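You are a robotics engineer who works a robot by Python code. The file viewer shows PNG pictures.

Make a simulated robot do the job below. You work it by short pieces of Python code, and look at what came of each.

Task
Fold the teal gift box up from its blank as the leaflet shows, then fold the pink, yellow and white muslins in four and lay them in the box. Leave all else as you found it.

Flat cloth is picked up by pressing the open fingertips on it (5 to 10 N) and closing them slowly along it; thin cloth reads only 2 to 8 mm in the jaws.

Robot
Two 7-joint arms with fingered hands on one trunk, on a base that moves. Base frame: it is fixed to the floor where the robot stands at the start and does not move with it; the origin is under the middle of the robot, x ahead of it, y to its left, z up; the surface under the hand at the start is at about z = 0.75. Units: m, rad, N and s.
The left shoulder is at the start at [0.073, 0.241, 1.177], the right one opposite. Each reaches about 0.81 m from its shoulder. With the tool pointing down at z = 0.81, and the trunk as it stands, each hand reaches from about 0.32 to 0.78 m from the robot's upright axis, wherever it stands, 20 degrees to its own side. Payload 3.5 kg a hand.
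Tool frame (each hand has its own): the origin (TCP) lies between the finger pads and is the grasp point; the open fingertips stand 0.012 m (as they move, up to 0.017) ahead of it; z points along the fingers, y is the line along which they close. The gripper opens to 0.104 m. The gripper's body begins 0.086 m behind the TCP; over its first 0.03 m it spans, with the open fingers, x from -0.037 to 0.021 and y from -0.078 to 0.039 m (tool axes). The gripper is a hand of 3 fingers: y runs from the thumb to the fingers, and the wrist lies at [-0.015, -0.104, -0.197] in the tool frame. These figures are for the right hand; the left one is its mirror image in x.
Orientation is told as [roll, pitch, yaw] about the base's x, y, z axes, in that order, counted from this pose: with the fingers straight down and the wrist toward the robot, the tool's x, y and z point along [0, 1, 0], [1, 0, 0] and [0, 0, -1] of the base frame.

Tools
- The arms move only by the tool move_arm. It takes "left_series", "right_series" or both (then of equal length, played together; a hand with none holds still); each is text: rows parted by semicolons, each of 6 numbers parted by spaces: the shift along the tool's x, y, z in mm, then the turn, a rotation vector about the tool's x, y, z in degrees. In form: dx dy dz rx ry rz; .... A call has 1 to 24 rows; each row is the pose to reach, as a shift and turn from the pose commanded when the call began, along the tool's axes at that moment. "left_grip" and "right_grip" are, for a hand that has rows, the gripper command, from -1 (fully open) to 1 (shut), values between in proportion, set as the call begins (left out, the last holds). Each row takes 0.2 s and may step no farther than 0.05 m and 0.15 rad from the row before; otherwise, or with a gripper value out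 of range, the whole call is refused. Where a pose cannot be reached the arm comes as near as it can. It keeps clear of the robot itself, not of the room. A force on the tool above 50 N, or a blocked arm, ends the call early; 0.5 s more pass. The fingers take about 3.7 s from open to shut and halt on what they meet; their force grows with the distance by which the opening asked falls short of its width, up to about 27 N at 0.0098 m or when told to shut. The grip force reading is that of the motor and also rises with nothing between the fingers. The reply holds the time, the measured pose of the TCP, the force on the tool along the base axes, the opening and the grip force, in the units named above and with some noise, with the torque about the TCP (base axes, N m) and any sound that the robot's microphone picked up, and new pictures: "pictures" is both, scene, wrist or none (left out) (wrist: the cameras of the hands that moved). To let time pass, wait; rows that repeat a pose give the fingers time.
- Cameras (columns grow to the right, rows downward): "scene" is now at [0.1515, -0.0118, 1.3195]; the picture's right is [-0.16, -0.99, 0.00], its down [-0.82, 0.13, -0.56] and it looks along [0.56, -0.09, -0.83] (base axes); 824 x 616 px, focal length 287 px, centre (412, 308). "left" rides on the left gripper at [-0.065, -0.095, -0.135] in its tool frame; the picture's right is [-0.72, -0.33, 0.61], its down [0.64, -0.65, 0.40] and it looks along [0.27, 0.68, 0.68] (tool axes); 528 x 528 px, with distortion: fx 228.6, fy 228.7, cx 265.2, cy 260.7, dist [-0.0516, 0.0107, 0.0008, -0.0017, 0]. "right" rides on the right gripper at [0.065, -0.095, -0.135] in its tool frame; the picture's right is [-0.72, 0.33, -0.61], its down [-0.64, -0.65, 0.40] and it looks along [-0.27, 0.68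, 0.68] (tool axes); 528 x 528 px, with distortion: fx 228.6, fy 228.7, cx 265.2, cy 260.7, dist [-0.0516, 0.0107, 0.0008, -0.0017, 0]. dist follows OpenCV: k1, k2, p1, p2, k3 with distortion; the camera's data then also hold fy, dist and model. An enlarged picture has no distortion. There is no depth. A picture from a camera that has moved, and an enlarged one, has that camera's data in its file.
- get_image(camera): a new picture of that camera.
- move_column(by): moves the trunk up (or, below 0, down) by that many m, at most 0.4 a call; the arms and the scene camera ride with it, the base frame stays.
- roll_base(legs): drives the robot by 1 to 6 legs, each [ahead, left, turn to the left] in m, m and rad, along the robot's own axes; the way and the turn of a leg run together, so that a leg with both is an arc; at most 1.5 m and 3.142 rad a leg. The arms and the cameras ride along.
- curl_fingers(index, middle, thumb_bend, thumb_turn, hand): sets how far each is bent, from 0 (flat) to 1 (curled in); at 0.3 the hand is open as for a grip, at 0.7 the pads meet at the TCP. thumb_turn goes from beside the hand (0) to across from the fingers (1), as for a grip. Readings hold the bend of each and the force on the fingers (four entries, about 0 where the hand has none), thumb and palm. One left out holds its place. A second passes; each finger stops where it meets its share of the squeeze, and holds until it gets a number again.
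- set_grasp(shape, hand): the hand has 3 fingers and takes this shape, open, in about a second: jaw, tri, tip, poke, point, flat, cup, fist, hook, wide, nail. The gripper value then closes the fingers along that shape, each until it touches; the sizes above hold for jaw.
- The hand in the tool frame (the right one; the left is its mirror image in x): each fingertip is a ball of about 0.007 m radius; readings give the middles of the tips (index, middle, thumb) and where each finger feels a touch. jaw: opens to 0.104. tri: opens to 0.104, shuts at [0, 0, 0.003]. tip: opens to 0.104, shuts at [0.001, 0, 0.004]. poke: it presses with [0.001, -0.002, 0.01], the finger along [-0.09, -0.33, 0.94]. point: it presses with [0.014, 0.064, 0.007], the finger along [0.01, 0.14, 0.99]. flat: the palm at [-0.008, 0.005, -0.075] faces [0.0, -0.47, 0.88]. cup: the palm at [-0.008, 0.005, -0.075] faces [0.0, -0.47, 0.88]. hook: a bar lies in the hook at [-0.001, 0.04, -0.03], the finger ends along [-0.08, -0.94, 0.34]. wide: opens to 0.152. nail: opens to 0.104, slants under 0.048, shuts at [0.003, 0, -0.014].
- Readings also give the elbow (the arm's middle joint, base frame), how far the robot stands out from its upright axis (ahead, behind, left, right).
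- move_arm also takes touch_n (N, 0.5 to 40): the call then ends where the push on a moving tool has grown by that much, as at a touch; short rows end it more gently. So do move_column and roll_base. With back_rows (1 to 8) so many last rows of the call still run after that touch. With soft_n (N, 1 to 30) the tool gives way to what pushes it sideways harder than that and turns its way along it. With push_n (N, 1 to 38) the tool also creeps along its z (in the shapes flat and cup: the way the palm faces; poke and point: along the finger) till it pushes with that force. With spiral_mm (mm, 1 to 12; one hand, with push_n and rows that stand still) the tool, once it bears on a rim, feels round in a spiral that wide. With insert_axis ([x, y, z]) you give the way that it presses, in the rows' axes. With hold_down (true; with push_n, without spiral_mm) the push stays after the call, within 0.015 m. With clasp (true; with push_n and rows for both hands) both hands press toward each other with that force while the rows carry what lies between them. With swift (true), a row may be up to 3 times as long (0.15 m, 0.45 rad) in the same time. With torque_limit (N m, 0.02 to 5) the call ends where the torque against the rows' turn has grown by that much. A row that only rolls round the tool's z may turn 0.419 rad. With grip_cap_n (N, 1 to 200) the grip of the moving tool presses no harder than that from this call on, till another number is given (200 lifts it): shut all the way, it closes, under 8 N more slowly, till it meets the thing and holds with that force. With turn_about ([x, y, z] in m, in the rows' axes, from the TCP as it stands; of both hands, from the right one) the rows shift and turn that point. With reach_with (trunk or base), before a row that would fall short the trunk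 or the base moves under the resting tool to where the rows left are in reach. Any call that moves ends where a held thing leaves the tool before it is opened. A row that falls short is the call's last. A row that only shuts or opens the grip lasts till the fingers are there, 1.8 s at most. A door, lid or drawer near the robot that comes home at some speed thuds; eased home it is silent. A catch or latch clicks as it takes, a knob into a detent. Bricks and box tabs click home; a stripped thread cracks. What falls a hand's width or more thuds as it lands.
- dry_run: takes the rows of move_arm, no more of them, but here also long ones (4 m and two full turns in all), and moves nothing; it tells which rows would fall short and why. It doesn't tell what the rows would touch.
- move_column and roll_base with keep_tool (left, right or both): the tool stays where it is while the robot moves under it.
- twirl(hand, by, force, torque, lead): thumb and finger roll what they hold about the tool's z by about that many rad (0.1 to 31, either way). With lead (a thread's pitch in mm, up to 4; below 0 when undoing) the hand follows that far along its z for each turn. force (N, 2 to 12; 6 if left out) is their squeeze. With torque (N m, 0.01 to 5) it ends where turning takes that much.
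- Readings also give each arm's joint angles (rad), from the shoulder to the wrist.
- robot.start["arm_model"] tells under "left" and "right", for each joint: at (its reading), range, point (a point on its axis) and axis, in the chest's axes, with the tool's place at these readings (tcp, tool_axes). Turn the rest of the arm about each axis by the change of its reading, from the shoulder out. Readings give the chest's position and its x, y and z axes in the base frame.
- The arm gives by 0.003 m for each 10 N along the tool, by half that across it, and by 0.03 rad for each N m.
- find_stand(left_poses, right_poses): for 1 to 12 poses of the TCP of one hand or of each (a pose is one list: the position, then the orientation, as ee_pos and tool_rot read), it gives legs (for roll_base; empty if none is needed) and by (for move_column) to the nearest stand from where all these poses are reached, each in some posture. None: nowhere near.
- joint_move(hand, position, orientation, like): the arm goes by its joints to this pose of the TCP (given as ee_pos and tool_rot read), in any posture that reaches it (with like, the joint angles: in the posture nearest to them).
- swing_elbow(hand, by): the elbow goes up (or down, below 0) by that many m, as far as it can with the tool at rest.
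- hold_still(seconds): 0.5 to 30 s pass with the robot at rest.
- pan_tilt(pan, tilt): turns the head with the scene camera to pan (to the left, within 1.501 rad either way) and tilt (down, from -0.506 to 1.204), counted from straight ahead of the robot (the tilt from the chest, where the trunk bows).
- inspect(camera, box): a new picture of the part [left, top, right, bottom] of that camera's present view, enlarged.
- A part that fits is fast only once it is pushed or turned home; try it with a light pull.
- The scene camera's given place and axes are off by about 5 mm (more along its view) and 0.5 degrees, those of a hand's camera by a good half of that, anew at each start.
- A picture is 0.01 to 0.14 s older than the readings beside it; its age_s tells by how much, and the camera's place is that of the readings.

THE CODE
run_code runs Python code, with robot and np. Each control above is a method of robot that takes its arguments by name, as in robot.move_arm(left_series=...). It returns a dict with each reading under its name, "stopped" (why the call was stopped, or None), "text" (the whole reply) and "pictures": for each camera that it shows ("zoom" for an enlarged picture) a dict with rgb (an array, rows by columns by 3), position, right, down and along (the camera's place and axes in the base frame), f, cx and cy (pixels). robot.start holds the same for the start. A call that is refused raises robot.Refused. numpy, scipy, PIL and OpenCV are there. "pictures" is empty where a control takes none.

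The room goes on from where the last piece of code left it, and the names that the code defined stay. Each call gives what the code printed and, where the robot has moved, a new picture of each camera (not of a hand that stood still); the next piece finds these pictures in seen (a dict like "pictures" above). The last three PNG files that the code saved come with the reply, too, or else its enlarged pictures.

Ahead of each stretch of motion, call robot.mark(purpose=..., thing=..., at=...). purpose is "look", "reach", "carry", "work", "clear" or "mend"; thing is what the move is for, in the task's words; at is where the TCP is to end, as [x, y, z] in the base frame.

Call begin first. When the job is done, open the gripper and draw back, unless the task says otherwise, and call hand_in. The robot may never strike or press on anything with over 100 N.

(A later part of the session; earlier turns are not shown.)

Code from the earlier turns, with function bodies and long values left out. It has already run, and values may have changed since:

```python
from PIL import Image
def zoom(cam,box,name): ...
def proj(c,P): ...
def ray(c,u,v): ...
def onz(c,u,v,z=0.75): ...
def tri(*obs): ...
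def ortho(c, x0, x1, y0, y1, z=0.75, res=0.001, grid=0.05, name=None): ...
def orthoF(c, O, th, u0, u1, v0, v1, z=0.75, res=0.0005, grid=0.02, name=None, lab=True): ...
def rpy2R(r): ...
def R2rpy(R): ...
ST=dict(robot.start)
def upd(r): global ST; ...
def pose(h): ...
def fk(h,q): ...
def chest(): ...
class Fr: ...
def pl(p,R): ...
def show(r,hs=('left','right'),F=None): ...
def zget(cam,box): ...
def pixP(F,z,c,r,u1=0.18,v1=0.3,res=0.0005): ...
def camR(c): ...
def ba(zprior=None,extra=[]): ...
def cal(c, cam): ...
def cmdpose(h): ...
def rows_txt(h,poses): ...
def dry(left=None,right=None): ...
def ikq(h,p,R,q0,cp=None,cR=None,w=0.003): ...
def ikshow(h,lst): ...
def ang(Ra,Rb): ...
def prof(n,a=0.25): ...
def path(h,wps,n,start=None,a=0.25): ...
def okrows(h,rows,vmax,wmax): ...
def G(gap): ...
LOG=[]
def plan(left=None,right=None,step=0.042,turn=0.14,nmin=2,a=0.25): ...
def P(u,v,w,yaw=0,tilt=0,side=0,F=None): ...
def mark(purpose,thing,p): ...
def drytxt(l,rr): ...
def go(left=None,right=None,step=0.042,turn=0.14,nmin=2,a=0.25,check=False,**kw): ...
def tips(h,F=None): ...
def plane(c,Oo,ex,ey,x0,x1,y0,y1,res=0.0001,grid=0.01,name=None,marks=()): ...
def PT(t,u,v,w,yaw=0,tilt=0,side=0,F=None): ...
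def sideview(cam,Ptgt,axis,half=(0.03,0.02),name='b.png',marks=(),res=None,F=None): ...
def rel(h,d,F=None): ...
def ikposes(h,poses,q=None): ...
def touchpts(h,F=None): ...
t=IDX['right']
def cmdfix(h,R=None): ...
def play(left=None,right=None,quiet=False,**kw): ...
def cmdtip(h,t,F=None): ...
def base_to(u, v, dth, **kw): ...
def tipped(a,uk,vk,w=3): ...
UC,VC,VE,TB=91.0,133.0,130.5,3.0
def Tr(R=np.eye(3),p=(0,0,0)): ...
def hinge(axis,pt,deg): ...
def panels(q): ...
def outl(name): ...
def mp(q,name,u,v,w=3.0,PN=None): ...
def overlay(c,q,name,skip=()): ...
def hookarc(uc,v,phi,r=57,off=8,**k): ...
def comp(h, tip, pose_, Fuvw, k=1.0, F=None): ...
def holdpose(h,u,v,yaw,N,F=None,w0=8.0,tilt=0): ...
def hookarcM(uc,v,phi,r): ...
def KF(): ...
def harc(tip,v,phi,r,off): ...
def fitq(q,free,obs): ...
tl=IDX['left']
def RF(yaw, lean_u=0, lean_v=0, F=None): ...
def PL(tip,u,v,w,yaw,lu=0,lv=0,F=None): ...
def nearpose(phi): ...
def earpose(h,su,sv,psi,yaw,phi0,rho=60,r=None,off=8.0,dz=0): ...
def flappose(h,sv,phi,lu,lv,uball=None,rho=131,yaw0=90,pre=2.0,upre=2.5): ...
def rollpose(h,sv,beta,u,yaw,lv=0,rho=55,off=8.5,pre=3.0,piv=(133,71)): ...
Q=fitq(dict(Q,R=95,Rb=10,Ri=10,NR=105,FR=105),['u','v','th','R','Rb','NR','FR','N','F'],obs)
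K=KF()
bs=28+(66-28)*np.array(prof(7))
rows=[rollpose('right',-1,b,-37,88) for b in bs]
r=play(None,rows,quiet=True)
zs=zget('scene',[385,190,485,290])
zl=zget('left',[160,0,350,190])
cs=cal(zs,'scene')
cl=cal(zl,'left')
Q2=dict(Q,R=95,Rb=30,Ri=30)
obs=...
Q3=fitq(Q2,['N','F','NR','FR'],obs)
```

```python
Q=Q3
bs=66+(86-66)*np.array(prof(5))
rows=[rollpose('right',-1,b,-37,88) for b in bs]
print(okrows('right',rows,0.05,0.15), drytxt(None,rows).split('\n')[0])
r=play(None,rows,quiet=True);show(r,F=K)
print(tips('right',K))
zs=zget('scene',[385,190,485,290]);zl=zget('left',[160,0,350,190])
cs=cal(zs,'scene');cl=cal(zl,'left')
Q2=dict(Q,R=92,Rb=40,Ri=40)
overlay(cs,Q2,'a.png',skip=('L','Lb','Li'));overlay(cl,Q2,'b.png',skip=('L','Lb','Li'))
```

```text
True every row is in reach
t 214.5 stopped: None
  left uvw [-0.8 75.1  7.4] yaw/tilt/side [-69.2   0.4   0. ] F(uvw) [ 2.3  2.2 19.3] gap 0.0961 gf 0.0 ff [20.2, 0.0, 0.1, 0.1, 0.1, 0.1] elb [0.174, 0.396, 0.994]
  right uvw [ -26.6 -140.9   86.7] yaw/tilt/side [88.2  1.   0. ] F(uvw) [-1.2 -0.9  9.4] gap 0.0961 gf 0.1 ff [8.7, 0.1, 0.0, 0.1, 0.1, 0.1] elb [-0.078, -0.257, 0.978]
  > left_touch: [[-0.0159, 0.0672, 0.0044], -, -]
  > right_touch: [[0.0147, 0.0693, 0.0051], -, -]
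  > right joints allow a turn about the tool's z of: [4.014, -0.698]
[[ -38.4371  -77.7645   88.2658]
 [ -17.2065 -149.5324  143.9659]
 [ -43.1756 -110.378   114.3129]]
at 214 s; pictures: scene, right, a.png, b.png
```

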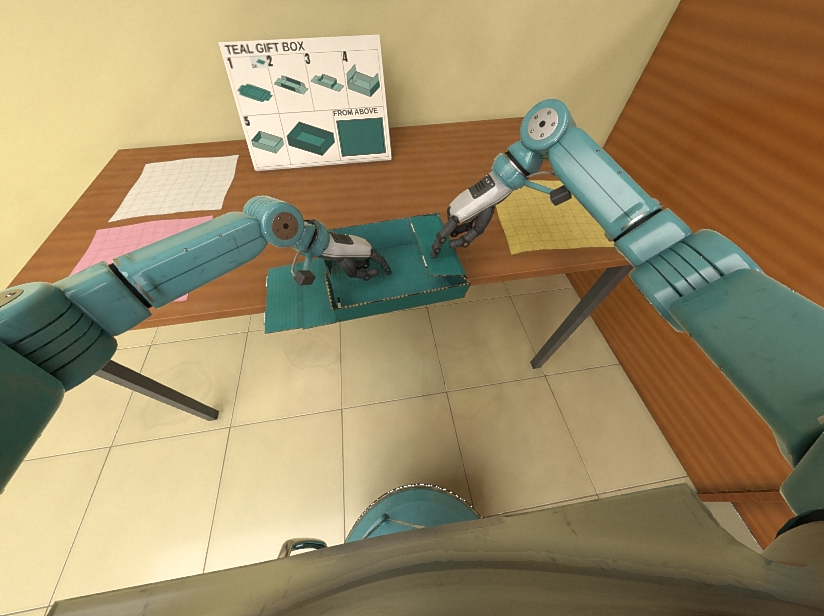

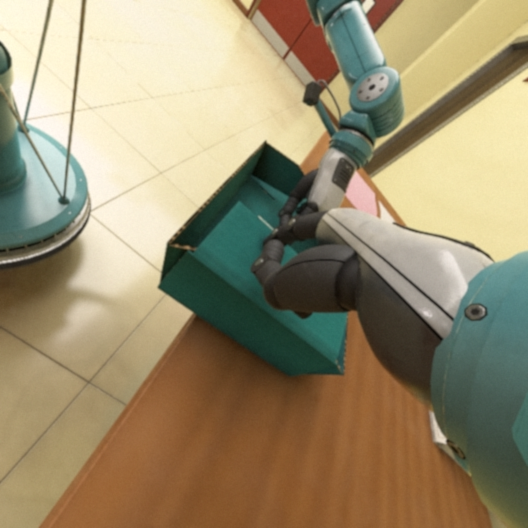

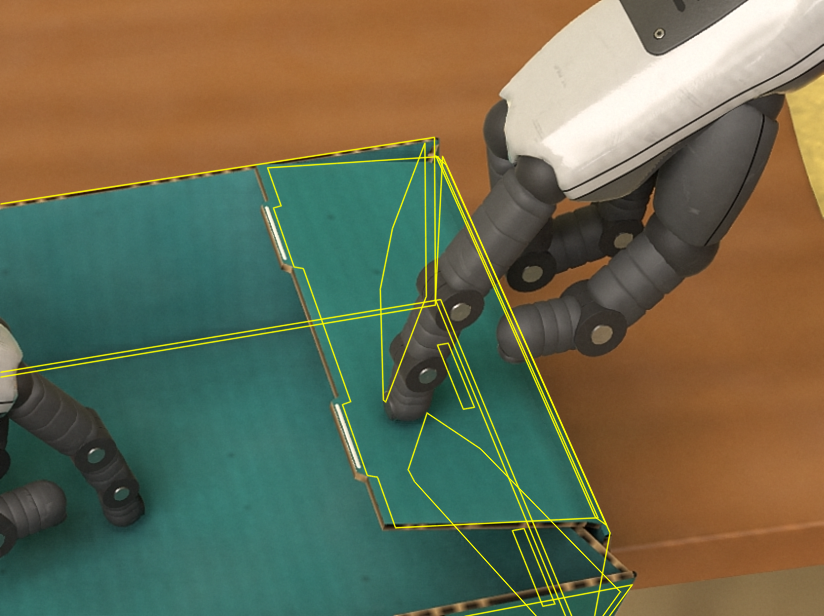

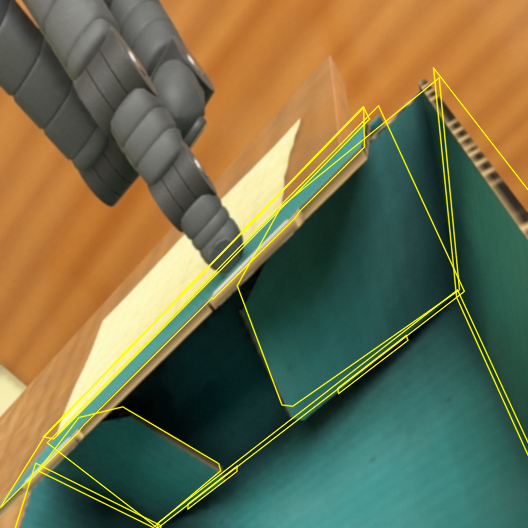

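```python
bs=86+(102-86)*np.array(prof(5))
rows=[rollpose('right',-1,b,-37,88) for b in bs]
print(okrows('right',rows,0.05,0.15), drytxt(None,rows).split('\n')[0])
r=play(None,rows,quiet=True);show(r,F=K)
print(tips('right',K))
zs=zget('scene',[385,200,485,300]);zl=zget('left',[160,0,350,190])
cs=cal(zs,'scene');cl=cal(zl,'left')
Image.fromarray(zs['rgb']).save('a.png');Image.fromarray(zl['rgb']).save('b.png')
```

```text
True every row is in reach
t 216.0 stopped: None
  left uvw [-0.8 75.6  7.4] yaw/tilt/side [-69.2   0.3   0. ] F(uvw) [ 2.   4.1 19.5] gap 0.0 gf 0.0 ff [20.5, 0.0, 0.0, 0.0, 0.0, 0.0] elb [0.174, 0.396, 0.995]
  right uvw [ -26.9 -141.3   73.3] yaw/tilt/side [88.2  1.4  0. ] F(uvw) [-0.9 -2.6 12.9] gap 0.0961 gf 0.0 ff [12.2, 0.0, 0.0, 0.0, 0.0, 0.0] elb [-0.08, -0.255, 0.972]
  > left_touch: [[-0.015, 0.0676, 0.0048], -, -]
  > right_touch: [[0.0158, 0.0642, 0.0051], -, -]
  > right joints allow a turn about the tool's z of: [2.443, -0.698]
[[ -38.3985  -78.8756   74.5903]
 [ -17.4899 -150.4151  130.5059]
 [ -43.4919 -111.0801  101.1217]]
at 216 s; pictures: scene, right, left, a.png, b.png
```

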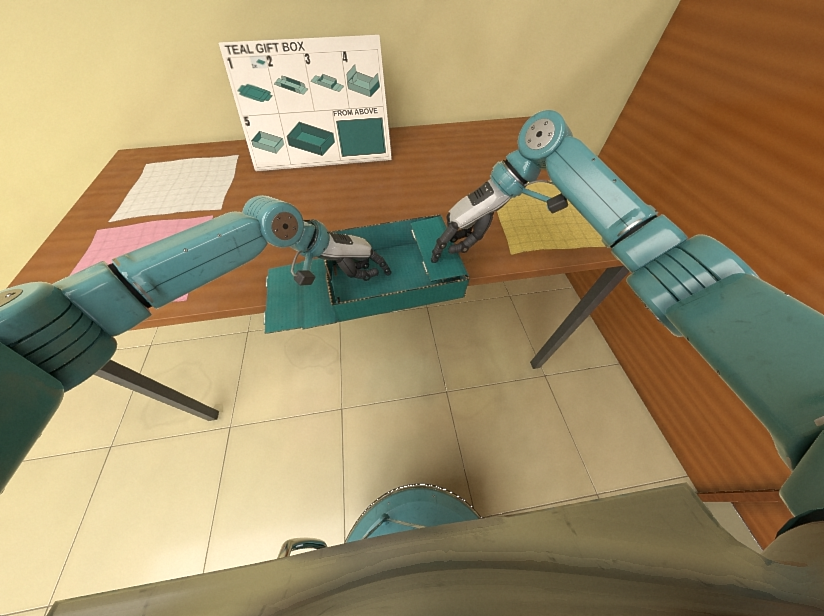

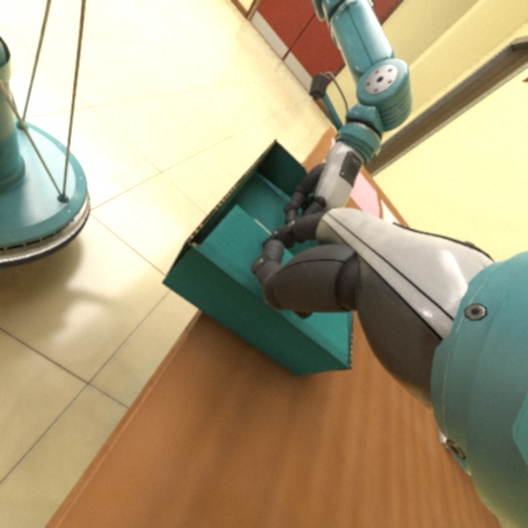

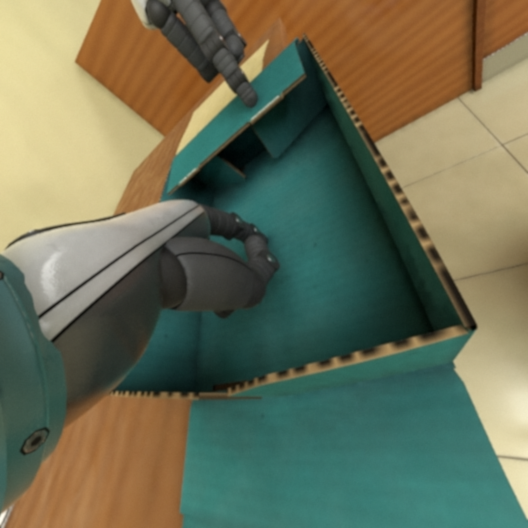

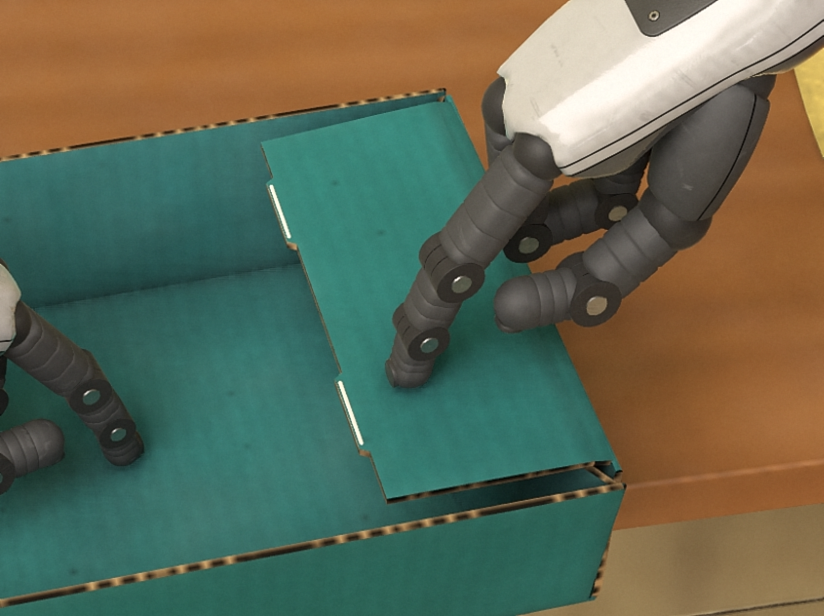

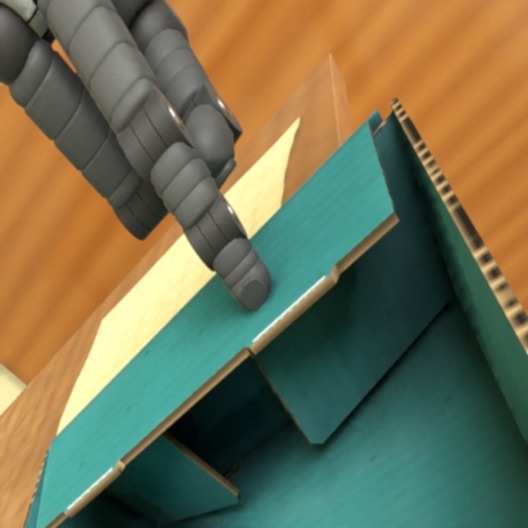

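```python
obs=[(cl,('NR',-98,-217,1.5),(319,444)),(cl,('FR',98,-217,1.5),(238,497)),
 (cs,('F',159.5,-VE,1.5),(444,91)),(cs,('N',-159.5,-VE,1.5),(623,486)),(cl,('N',-159.5,-VE,1.5),(395,99)),
 (cs,('Ri',86,-274,1.5),(262,143)),(cs,('Ri',-86,-274,1.5),(387,499)),(cl,('Ri',-86,-274,1.5),(396,216)),(cs,('R',-93,-202.5,1.5),(619,473)),(cl,('R',-93,-202.5,1.5),(377,114))]
Q3=fitq(dict(Q2,N=85,F=82,Ri=50,Rb=50),['N','F','NR','FR','R','Ri','Rb'],obs);print(Q3)
for n,s in(('NR',-1),('FR',1)):
    print(n,[np.round(K.inv(mp(Q3,n,s*a,-b,1.5))*1000) for a,b in((95,VE),(157.5,VE),(153,194),(141.5,217),(98,217))])
print([np.round(K.inv(mp(Q3,n,0,-b,1.5))*1000,1) for n,b in(('R',202.5),('Rb',209),('Ri',240),('Ri',274))])
overlay(cs,Q3,'a.png',skip=('L','Lb','Li'));overlay(cl,Q3,'b.png',skip=('L','Lb','Li'))
```

```text
res mm [-0.4  1.8  0.4  0.2 -0.8 -0.4 -1.5 -0.1 -1.  -3.   0.1  0.9 -0.3  1.2  0.2 -1.3 -2.7 -0.8  0.1 -5.1]
{'u': 35.73, 'v': -56.62, 'w': 0, 'th': 4.06, 'F': 85.07, 'FL': 84, 'FR': 123.76, 'N': 83.88, 'NL': 84, 'NR': 129.67, 'R': 92.79, 'Rb': 51.32, 'Ri': 43.2}
NR [array([ -90., -128.,    6.]), array([ -97., -128.,   68.]), array([-48., -88.,  68.]), array([-29., -73.,  59.]), array([-24., -73.,  16.])]
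FR [array([  90., -128.,    6.]), array([  95., -128.,   68.]), array([ 42., -93.,  68.]), array([ 22., -80.,  58.]), array([ 19., -80.,  15.])]
[array([   0. , -129.6,   70.9]), array([   0. , -124.4,   74.7]), array([ -0. , -93.6,  70.8]), array([  0. , -59.9,  66.5])]
at 216 s; pictures: a.png, b.png
```

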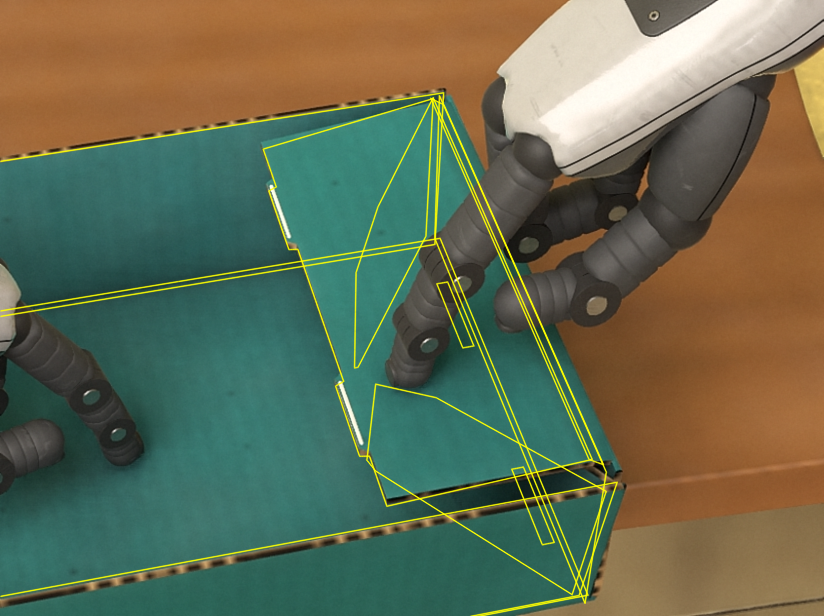

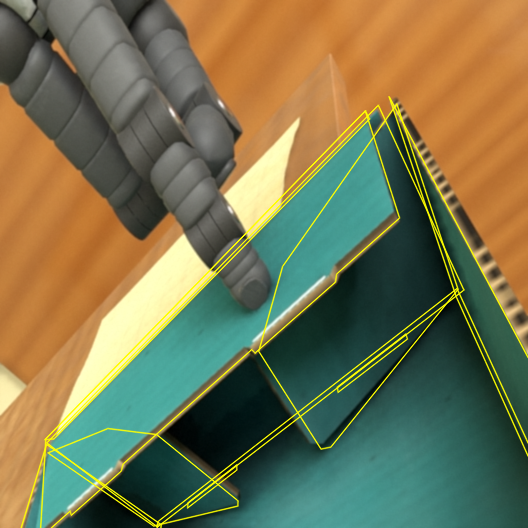

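```python
Q=Q3
mark('mend','teal gift box: right ears',PT(tl,0,10,45,-85,0,F=K))
pr,Rr=cmdpose('right');pl,Rl=cmdpose('left')
print('cmd right tip',np.round(K.inv(pr+Rr@t)*1000,1),'cmd left tip',np.round(K.inv(pl+Rl@tl)*1000,1),tips('left',K)[0])
# right: ease to about 6 N
rr=path('right',[rel('right',(0,-1.0,6.5),K)],4)
play(None,rr,quiet=True);show(LOG[-1],['right'],F=K)
# left: unload slowly, then up and back
l1=path('left',[PT(tl,7,8,11,-70,0,F=K)],6)
l2=path('left',[PT(tl,2,18,30,-78,0,F=K),PT(tl,-14,30,52,-90,0,F=K)],5,start=l1[-1])
print(okrows('left',l1+l2,0.05,0.15),drytxt(l1+l2,None).split('\n')[0])
r=play(l1+l2,None,quiet=True);show(r,F=K)
r=upd(robot.set_grasp(shape='flat',hand='left'));print(r['text'])
print(tips('left',K))
zoom('scene',[300,180,500,330],'a.png');
```

```text
cmd right tip [-37.  -78.1  64.9] cmd left tip [  6.8  12.8 -10.7] [ 8.5411 12.1924  7.413 ]
t 217.4 stopped: None
  right uvw [ -26.9 -142.3   74.8] yaw/tilt/side [88.1  0.3  0. ] F(uvw) [-0.7  0.4  4. ] gap 0.0961 gf 0.0 ff [3.4, 0.1, 0.0, 0.0, 0.0, 0.1] elb [-0.079, -0.255, 0.974]
  > left_touch: [[-0.0153, 0.0666, 0.0046], -, -]
  > right_touch: [[0.0135, 0.063, 0.0053], -, -]
  > right joints allow a turn about the tool's z of: [3.84, -0.698]
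True every row is in reach
t 220.1 stopped: None
  left uvw [-2.4 94.9 52.7] yaw/tilt/side [-90.2   0.2  -0.2] F(uvw) [ 0.2  0.3 -1. ] gap 0.0 gf 0.0 ff [0.1, 0.1, 0.0, 0.0, 0.0, 0.0] elb [0.18, 0.388, 1.011]
  right uvw [ -26.1 -142.6   74.5] yaw/tilt/side [88.2  0.4  0.1] F(uvw) [-1.4  0.3  5.1] gap 0.0 gf 0.0 ff [4.6, 0.0, 0.0, 0.0, 0.0, 0.0] elb [-0.079, -0.256, 0.974]
  > right_touch: [[0.014, 0.0629, 0.0045], -, -]
  > left joints allow a turn about the tool's z of: [0.524, -3.142]
time: 221.0
left_ee_pos: [0.2987, 0.0628, 0.8035]
left_tool_rot: [-0.004, -0.004, -1.841]
left_wrist_force: [0.3, 0.0, -1.0]
left_wrist_torque: [-0.08, 0.09, -0.02]
left_finger_gap: 0.0961
left_finger_force: 0.0
left_shape: flat
left_bend: [0.02, 0.05, 0.34, 0.12]
left_finger forces: [0.1, 0.0, 0.1, 0.0, 0.0, 0.0]
left_fingertips: [[-0.011, 0.0941, -0.0206], [0.0107, 0.0989, -0.0121], [-0.0423, 0.0565, -0.0479]]
left_joint angles: [1.473, 0.398, -1.307, 1.138, 1.744, -1.129, -0.909]
left_elbow: [0.18, 0.387, 1.012]
right_ee_pos: [0.2125, -0.1595, 0.8247]
right_tool_rot: [0.002, -0.007, 1.271]
right_wrist_force: [-1.3, 0.3, 5.0]
right_wrist_torque: [0.33, 0.02, 0.15]
right_finger_gap: 0.0
right_finger_force: 0.1
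right_shape: point
right_bend: [0.29, 1.0, 0.98, 0.87]
right_finger forces: [4.8, 0.1, 0.0, 0.1, 0.0, 0.1]
right_fingertips: [[0.0146, 0.0628, 0.0002], [-0.0097, -0.0074, -0.0574], [0.0175, 0.0304, -0.0271]]
right_touch: [[0.0151, 0.0635, 0.0054], -, -]
right_joint angles: [1.265, 0.475, -0.764, 1.141, 1.511, -1.557, -1.155]
right_elbow: [-0.079, -0.256, 0.974]
trunk travel left (down, up): [-0.195, 0.559]
robot x, y, heading: [-0.2873, 0.2031, -0.346]
stands out: [0.66, 0.24, 0.4, 0.44]
chest position: [-0.2109, 0.1749, 1.1014]
chest axes: [[0.9168, -0.3292, -0.2259], [0.3379, 0.9412, -0.0001], [0.2126, -0.0763, 0.9742]]
head pan, tilt: [-0.162, 0.974]
[[-12.933    0.6354  74.2201]
 [  8.7222  -4.2462  65.6526]
 [-44.0412  38.4127 101.4944]]
at 221 s; pictures: scene, right, left, a.png
```

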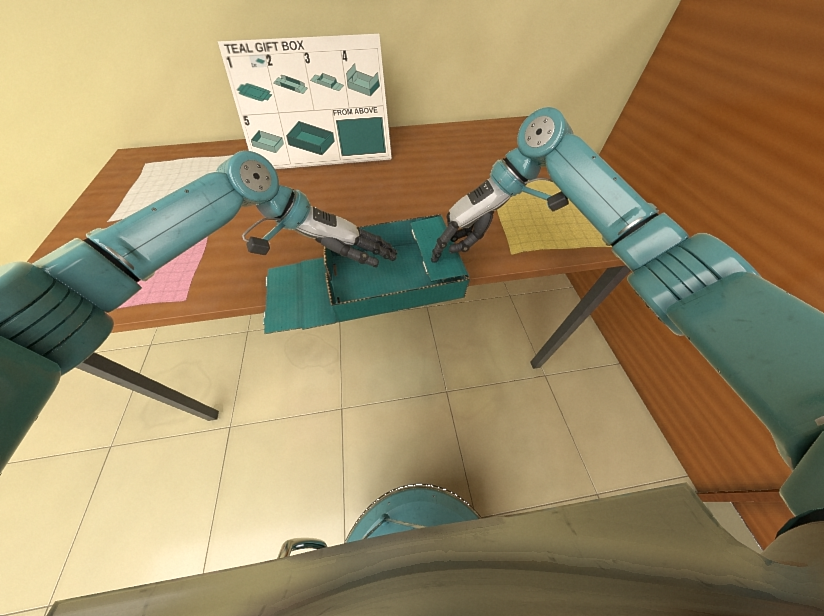

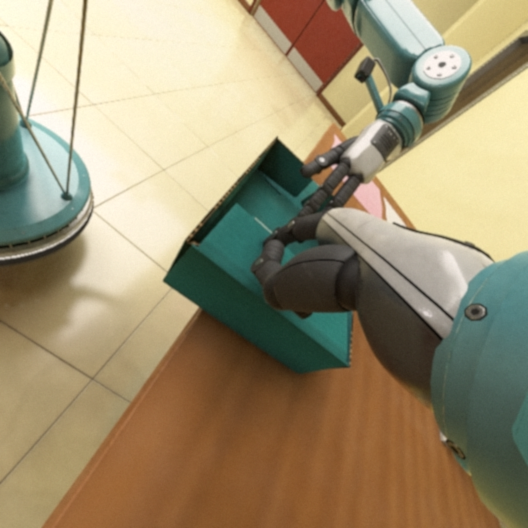

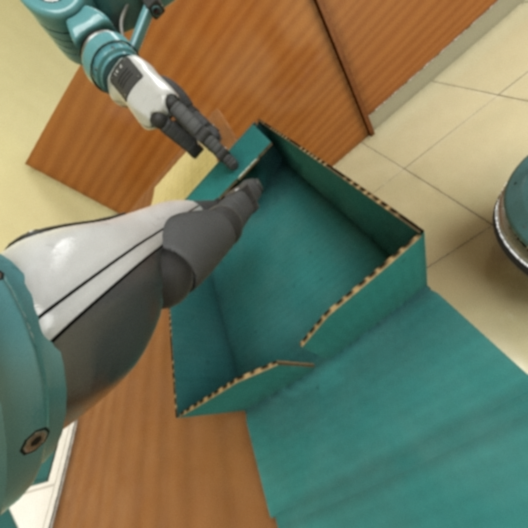

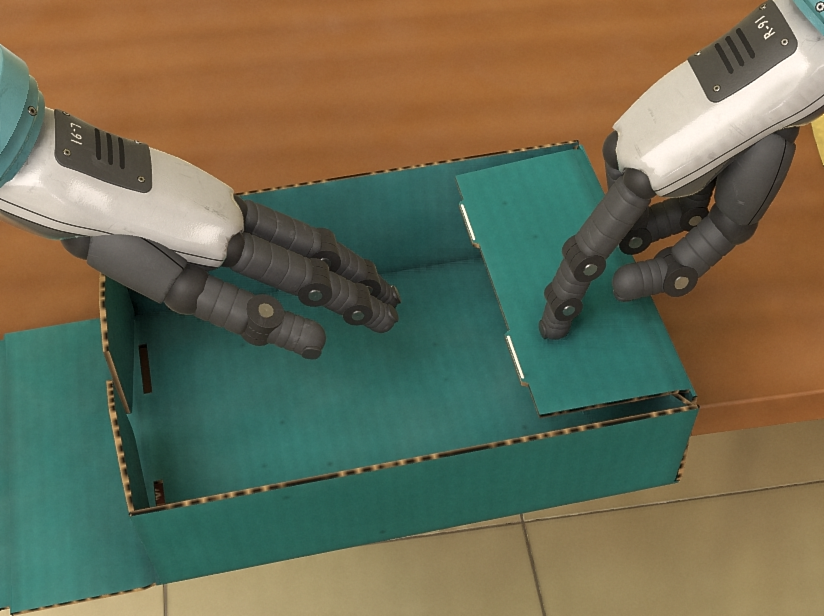

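```python
zs=zget('scene',[300,180,500,330]);cs=cal(zs,'scene')
def onplane(c,px,p0,n):
    d=ray(c,*px);d=d[1] if isinstance(d,tuple) else d
    s=((p0-c['position'])@n)/(d@n);return c['position']+s*d
pl,Rl=pose('left')
for nm,px,u in(('mcp',(238,252),-15),('pip',(315,293),-19),('dip',(358,314),-19),('tip',(382,320),-13),('thumb base',(185,288),-40),('thumb ip',(264,313),-45)):
    X_=onplane(cs,px,K.p(u/1000,0,0),K.R[:,0]);print(nm,np.round(K.inv(X_)*1000,1),'tool',np.round(Rl.T@(X_-pl)*1000,1))
obs=[(cs,('F',159.5,-VE,1.5),(579,143)),(cs,('N',-159.5,-VE,1.5),(697,405)),(cs,('N',-159.5,VE,1.5),(130,515)),(cs,('floor',-92.5,-VE,0),(677,481)),(cs,('floor',-92.5,VE,0),(157,584)),
 (cs,('Ri',86,-274,1.5),(457,177)),(cs,('Ri',-86,-274,1.5),(540,414))]
Q3=fitq(Q,['u','v','th','N','F','Ri'],obs);print(Q3)
print([np.round(K.inv(mp(Q3,n,0,-b,1.5))*1000,1) for n,b in(('R',202.5),('Rb',209),('Ri',240),('Ri',277))])
overlay(cs,Q3,'a.png')
```

```text
mcp [-15.   60.3 129.8] tool [-13.4  34.6 -76.4]
pip [-19.   30.  102.1] tool [-17.2  64.9 -48.5]
dip [-19.   11.4  84.2] tool [-17.1  83.4 -30.6]
tip [-13.   -0.5  71.3] tool [-11.1  95.3 -17.7]
thumb base [-40.   84.4 137.4] tool [-38.5  10.7 -84. ]
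thumb ip [-45.   54.2 120.6] tool [-43.4  40.7 -67.1]
res mm [-0.1  0.   0.6  0.1 -0.9 -0.2 -2.8  0.5  2.  -0.   0.  -0.3  1.1  0.3]
{'u': 37.02, 'v': -58.04, 'w': 0, 'th': 4.46, 'F': 88.41, 'FL': 84, 'FR': 123.76, 'N': 82.56, 'NL': 84, 'NR': 129.67, 'R': 92.79, 'Rb': 51.32, 'Ri': 43.2}
[array([   2.1, -131.1,   70.9]), array([   2.1, -125.9,   74.7]), array([  1.8, -95.1,  70.8]), array([  1.6, -58.4,  66.1])]
at 221 s; pictures: a.png
```

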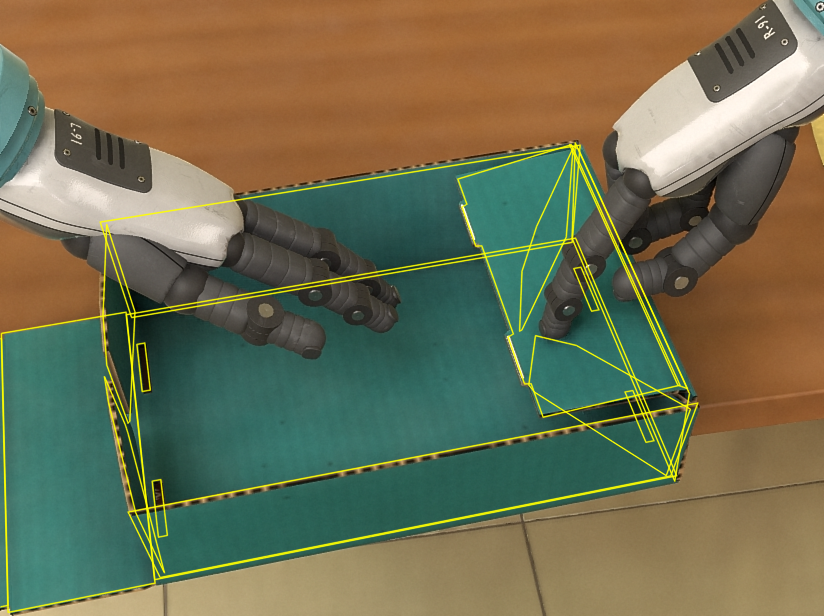

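```python
Q=Q3;K=KF()
fm=np.array([0.0107,0.0989,-0.0121])
FP=lambda u,v,w,yaw,tilt:PT(fm,u,v,w,yaw,tilt,F=K)
p,R=FP(-24,-109,18.5,-100,13)
print('cam',np.round(K.inv(p+R@np.array([-0.065,-0.095,-0.135]))*1000),'wrist',np.round(K.inv(p+R@np.array([0.015,-0.104,-0.197]))*1000),'thumb',np.round(K.inv(p+R@np.array([-0.0423,0.0565,-0.048]))*1000))
l1=path('left',[FP(-24,-32,30,-98,10),FP(-33,-62,19,-100,13)],6,a=0.3)
l2=path('left',[FP(-32,-80,18.5,-100,13),FP(-25,-109,18.5,-100,13)],5,start=l1[-1])
print(okrows('left',l1+l2,0.05,0.15),drytxt(l1+l2,None).split('\n')[0])
```

```text
cam [-61. 117.  95.] wrist [ 22. 126. 153.] thumb [-68. -51.  44.]
True every row is in reach
at 221 s; pictures: scene
```

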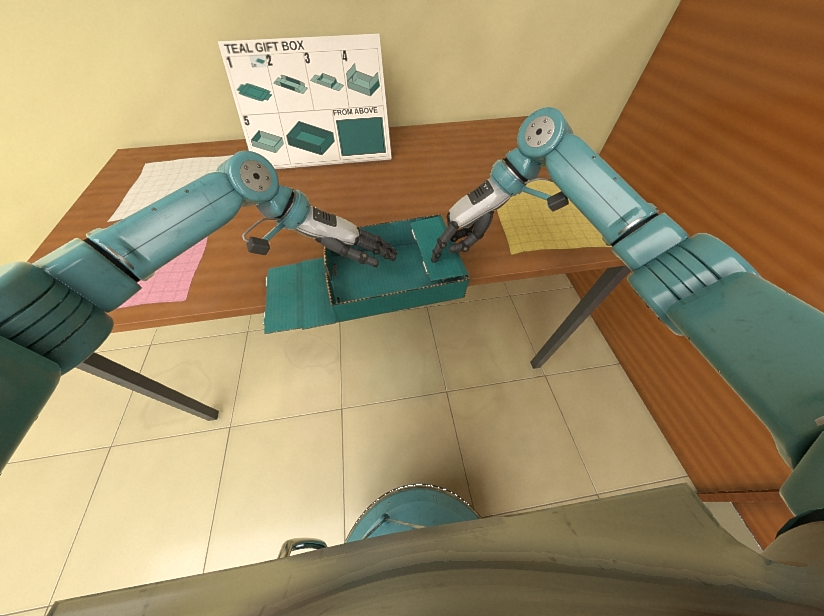

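```python
mark('mend','teal gift box: near right ear',l2[-1])
r=play(l1+l2,None,quiet=True);show(r,F=K);print(tips('left',K),tips('right',K)[0])
zoom('scene',[340,190,500,320],'a.png');zoom('left',[160,60,380,280],'b.png');
```

```text
t 223.6 stopped: None
  left uvw [-20.5 -13.1 -15.7] yaw/tilt/side [-99.9  13.   -0.3] F(uvw) [ 0.8  2.5 -4.5] gap 0.0961 gf 0.1 ff [0.1, 3.1, 0.1, 0.0, 0.1, 0.1] elb [0.141, 0.283, 0.97]
  right uvw [ -27.8 -141.3   74.4] yaw/tilt/side [87.8  0.4  0.1] F(uvw) [-0.3 -1.7  5.8] gap 0.0961 gf 0.1 ff [5.6, 0.1, 0.0, 0.0, 0.1, 0.1] elb [-0.079, -0.256, 0.973]
  > left_touch: [-, [0.0111, 0.0615, -0.0686], -]
  > right_touch: [[0.0155, 0.0628, 0.0063], -, -]
  > left joints allow a turn about the tool's z of: [0.0, -0.524]
[[ -47.2253  -97.4216   30.6664]
 [ -26.8659 -112.583    26.5182]
 [ -68.3971  -49.0322   42.6126]] [-38.7516 -80.1006  75.0515]
at 224 s; pictures: scene, right, left, a.png, b.png
```

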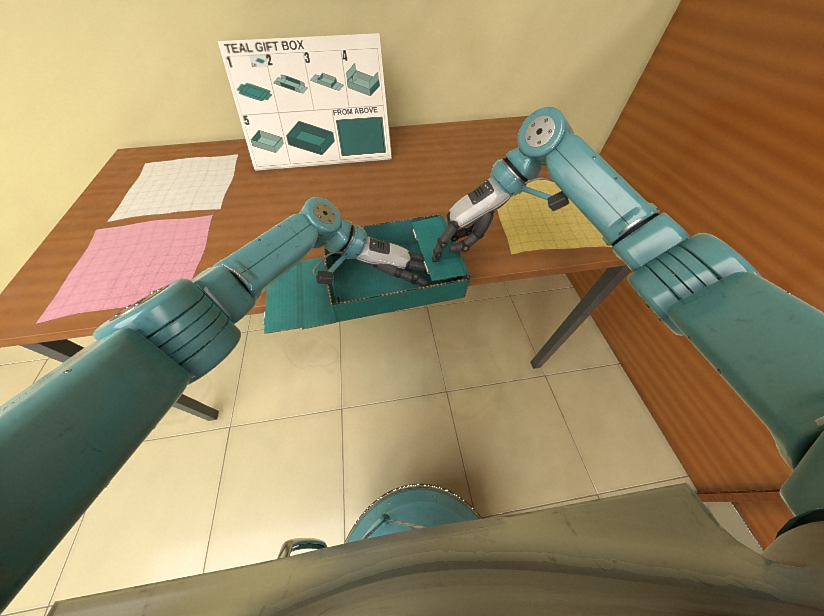

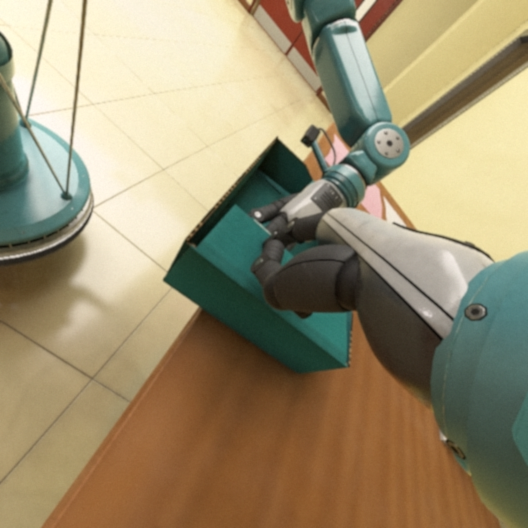

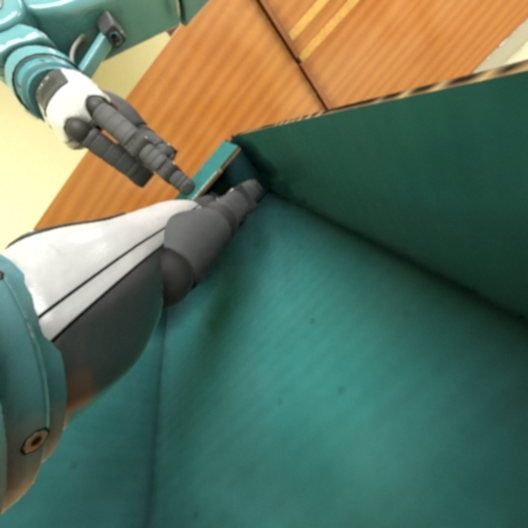

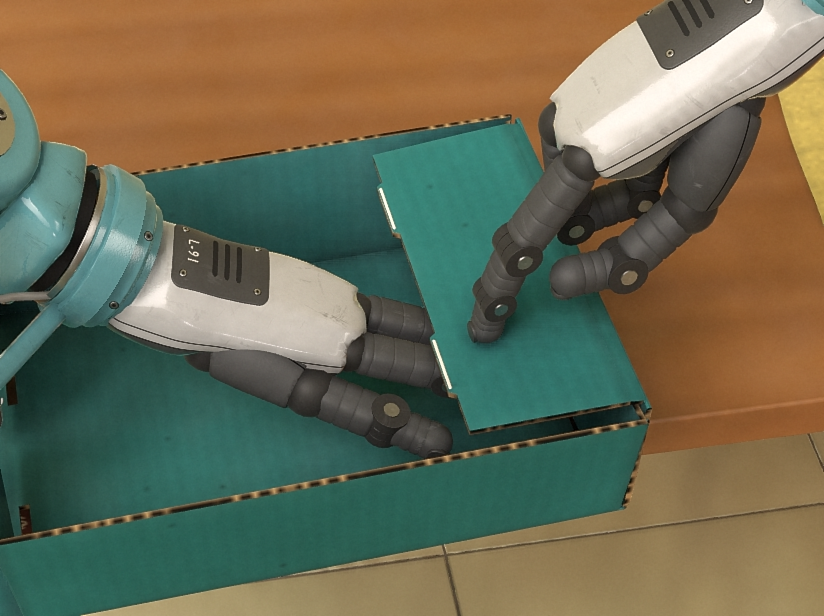

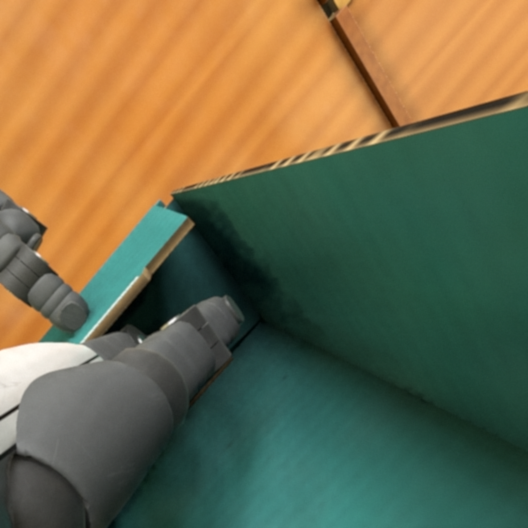

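```python
print(ST['left_fingertips'],ST['left_bend'])
fm=np.array(ST['left_fingertips'][1])+np.array([0,0.0003,-0.0005])
l1=path('left',[FP(-22,-80,21,-99,13),FP(-8,-62,20,-97,13),FP(22,-62,19,-94,13),FP(29,-72,18,-93,13)],7,a=0.25)
l2=path('left',[FP(28,-85,18,-93,13),FP(21,-111,18,-93,13)],5,start=l1[-1])
print(okrows('left',l1+l2,0.05,0.15),drytxt(l1+l2,None).split('\n')[0])
p,R=l1[3];print('cam',np.round(K.inv(p+R@np.array([-0.065,-0.095,-0.135]))*1000))
mark('mend','teal gift box: far right ear',l2[-1])
r=play(l1+l2,None,quiet=True);show(r,F=K);print(tips('left',K),tips('right',K)[0])
zoom('scene',[340,190,500,320],'a.png');zoom('left',[160,60,380,280],'b.png');
```

```text
[[-0.0119, 0.0958, -0.0254], [0.0108, 0.106, -0.0189], [-0.0412, 0.0556, -0.0468]] [0.0, 0.0, 0.32, 0.0]
True left hand would fall short: row 9, 10, 11, 12 (row 9: the arm is stretched; short by 0.006 m and 0.0 rad; the last pose is in reach with the trunk moved by -0.1 m; with reach_with the robot looks for a place from which the rows are in reach)
cam [-57. 167.  87.]
t 225.9 stopped: None
  left uvw [ 20.2  19.8 -24.3] yaw/tilt/side [-92.9  13.1  -0.1] F(uvw) [ 0.9  0.5 -1.8] gap 0.0961 gf 0.0 ff [0.0, 0.0, 0.1, 0.1, 0.0, 0.0] elb [0.136, 0.257, 0.987]
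  right uvw [ -27.3 -141.1   72.8] yaw/tilt/side [87.4 -0.   0. ] F(uvw) [1.1 0.4 2.4] gap 0.0 gf 0.0 ff [2.2, 0.0, 0.0, 0.0, 0.1, 0.0] elb [-0.079, -0.256, 0.973]
  > left hand out of reach, approached as far as the arm can: row 9 (row 9: the arm is stretched; short by 0.006 m and 0.0 rad)
  > right_touch: [[0.0142, 0.0629, 0.0048], -, -]
  > left joints allow a turn about the tool's z of: [0.0, 0.0]
[[  3.9371 -67.0142  22.207 ]
 [ 26.211  -79.6026  18.972 ]
 [-22.8173 -23.2814  34.9949]] [-39.0482 -76.4491  73.9   ]
at 226 s; pictures: scene, right, left, a.png, b.png
```

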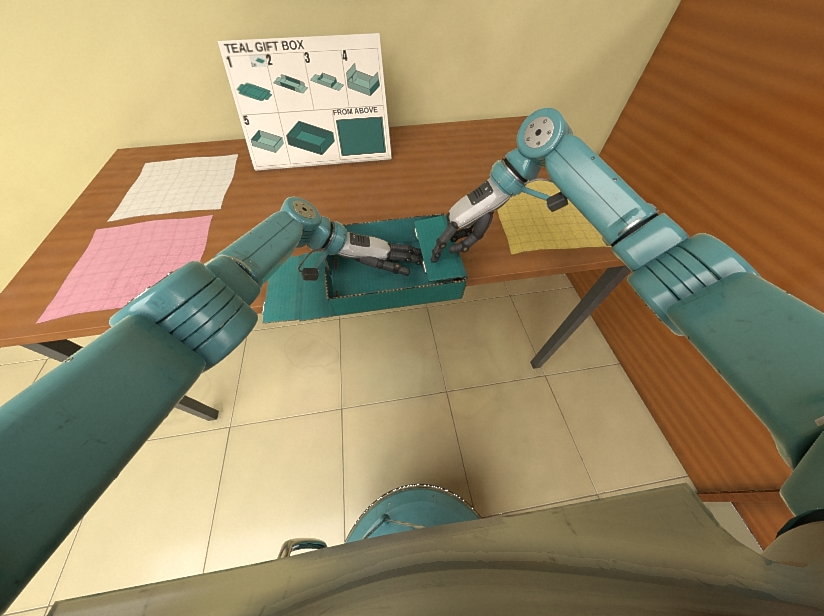

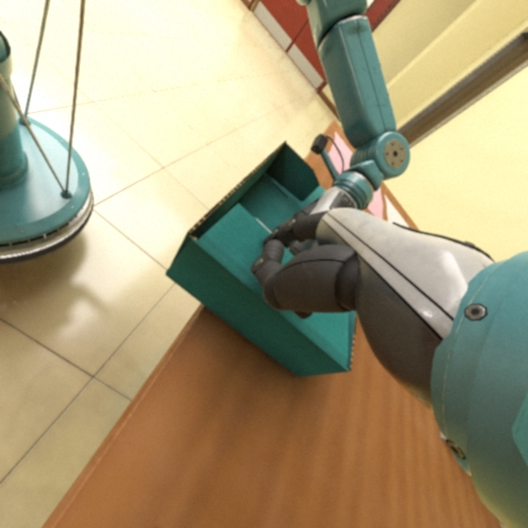

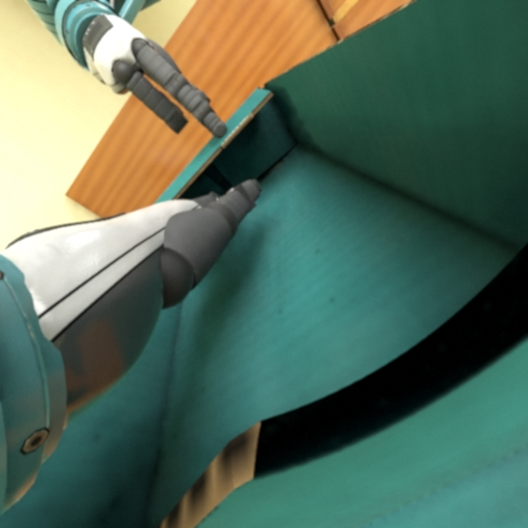

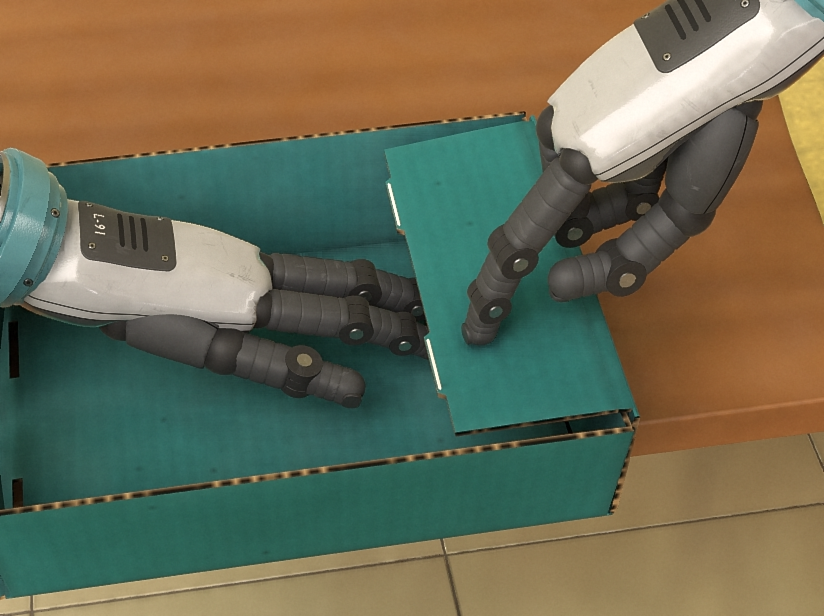

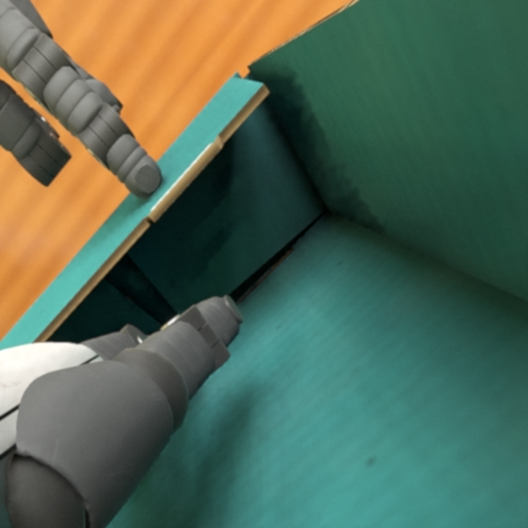

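```python
zs=zget('scene',[255,190,485,362]);cs=cal(zs,'scene');Image.fromarray(zs['rgb']).save('a.png')
zl=zget('left',[160,110,290,240]);cl=cal(zl,'left');Image.fromarray(np.clip(zl['rgb'].astype(float)*2.2,0,255).astype(np.uint8)).save('b.png')
print(chest()[0] if isinstance(chest(),tuple) else chest());print(ST['left_joint angles'])
```

```text
[-0.2104  0.1748  1.101 ]
[1.384, -0.066, -1.098, 0.255, 1.915, -1.136, -1.583]
at 226 s; pictures: a.png, b.png
```

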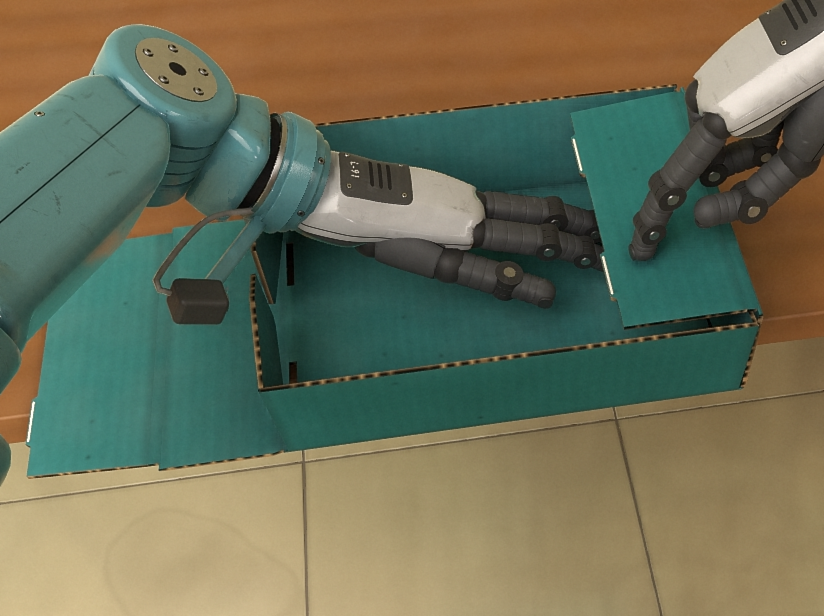

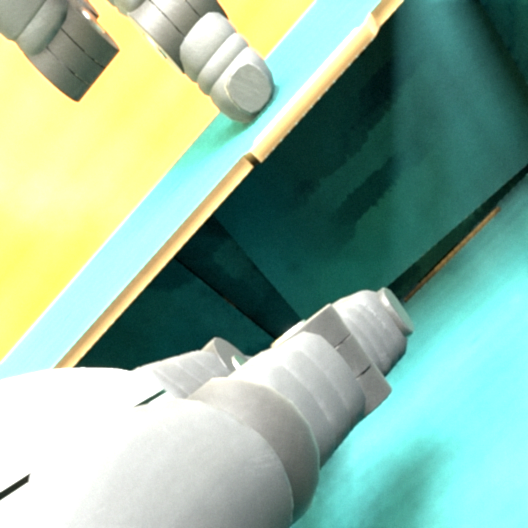

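```python
obs=[(cs,('F',159.5,-VE,1.5),(676,87)),(cs,('N',-159.5,-VE,1.5),(758,321)),(cs,('N',-159.5,VE,1.5),(260,390)),(cs,('floor',-92.5,-VE,0),(743,386)),
 (cs,('Ri',86,-274,1.5),(571,112)),(cs,('Ri',-86,-274,1.5),(624,326)),(cs,('Li',-86,274,1.5),(27,476)),(cs,('L',-93,202.5,1.5),(159,469))]
Q3=fitq(dict(Q,NR=95),['u','v','th','N','F','Ri'],obs);print(Q3)
def edgefit(q,key,c,pan,a,b,pxs,rng=np.arange(80,135,0.5)):
    best=[]
    for x in rng:
        qq=dict(q,**{key:x});A=proj(c,mp(qq,pan,*a));Bq=proj(c,mp(qq,pan,*b));d=(Bq-A)/np.linalg.norm(Bq-A)
        best.append(np.mean([abs(d[0]*(p[1]-A[1])-d[1]*(p[0]-A[0])) for p in pxs]))
    i=int(np.argmin(best));return rng[i],best[i]
print(edgefit(Q3,'NR',cl,'NR',(-98,-217,3),(-141.5,-217,3),[(215,215),(298,315)]),edgefit(Q3,'FR',cl,'FR',(98,-217,3),(141.5,-217,3),[(177,259),(272,339)]))
Q3['FR']=float(edgefit(Q3,'FR',cl,'FR',(98,-217,3),(141.5,-217,3),[(177,259),(272,339)])[0])
overlay(cs,Q3,'a.png');cl2=dict(cl,rgb=np.clip(zl['rgb'].astype(float)*2.2,0,255).astype(np.uint8));overlay(cl2,Q3,'b.png',skip=('L','Lb','Li','NL','FL','N','F'))
```

```text
res mm [ 0.7 -0.3  1.6  0.1 -0.1 -0.5 -2.2  1.  -1.   1.2  0.2 -1.4  0.7  0.4  0.1 -0.2]
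{'u': 44.48, 'v': -59.09, 'w': 0, 'th': 0.61, 'F': 87.0, 'FL': 84, 'FR': 123.76, 'N': 82.48, 'NL': 84, 'NR': 95, 'R': 92.79, 'Rb': 51.32, 'Ri': 44.16}
(np.float64(107.5), np.float64(0.7398913313611946)) (np.float64(91.5), np.float64(0.39353834343202543))
at 226 s; pictures: a.png, b.png
```

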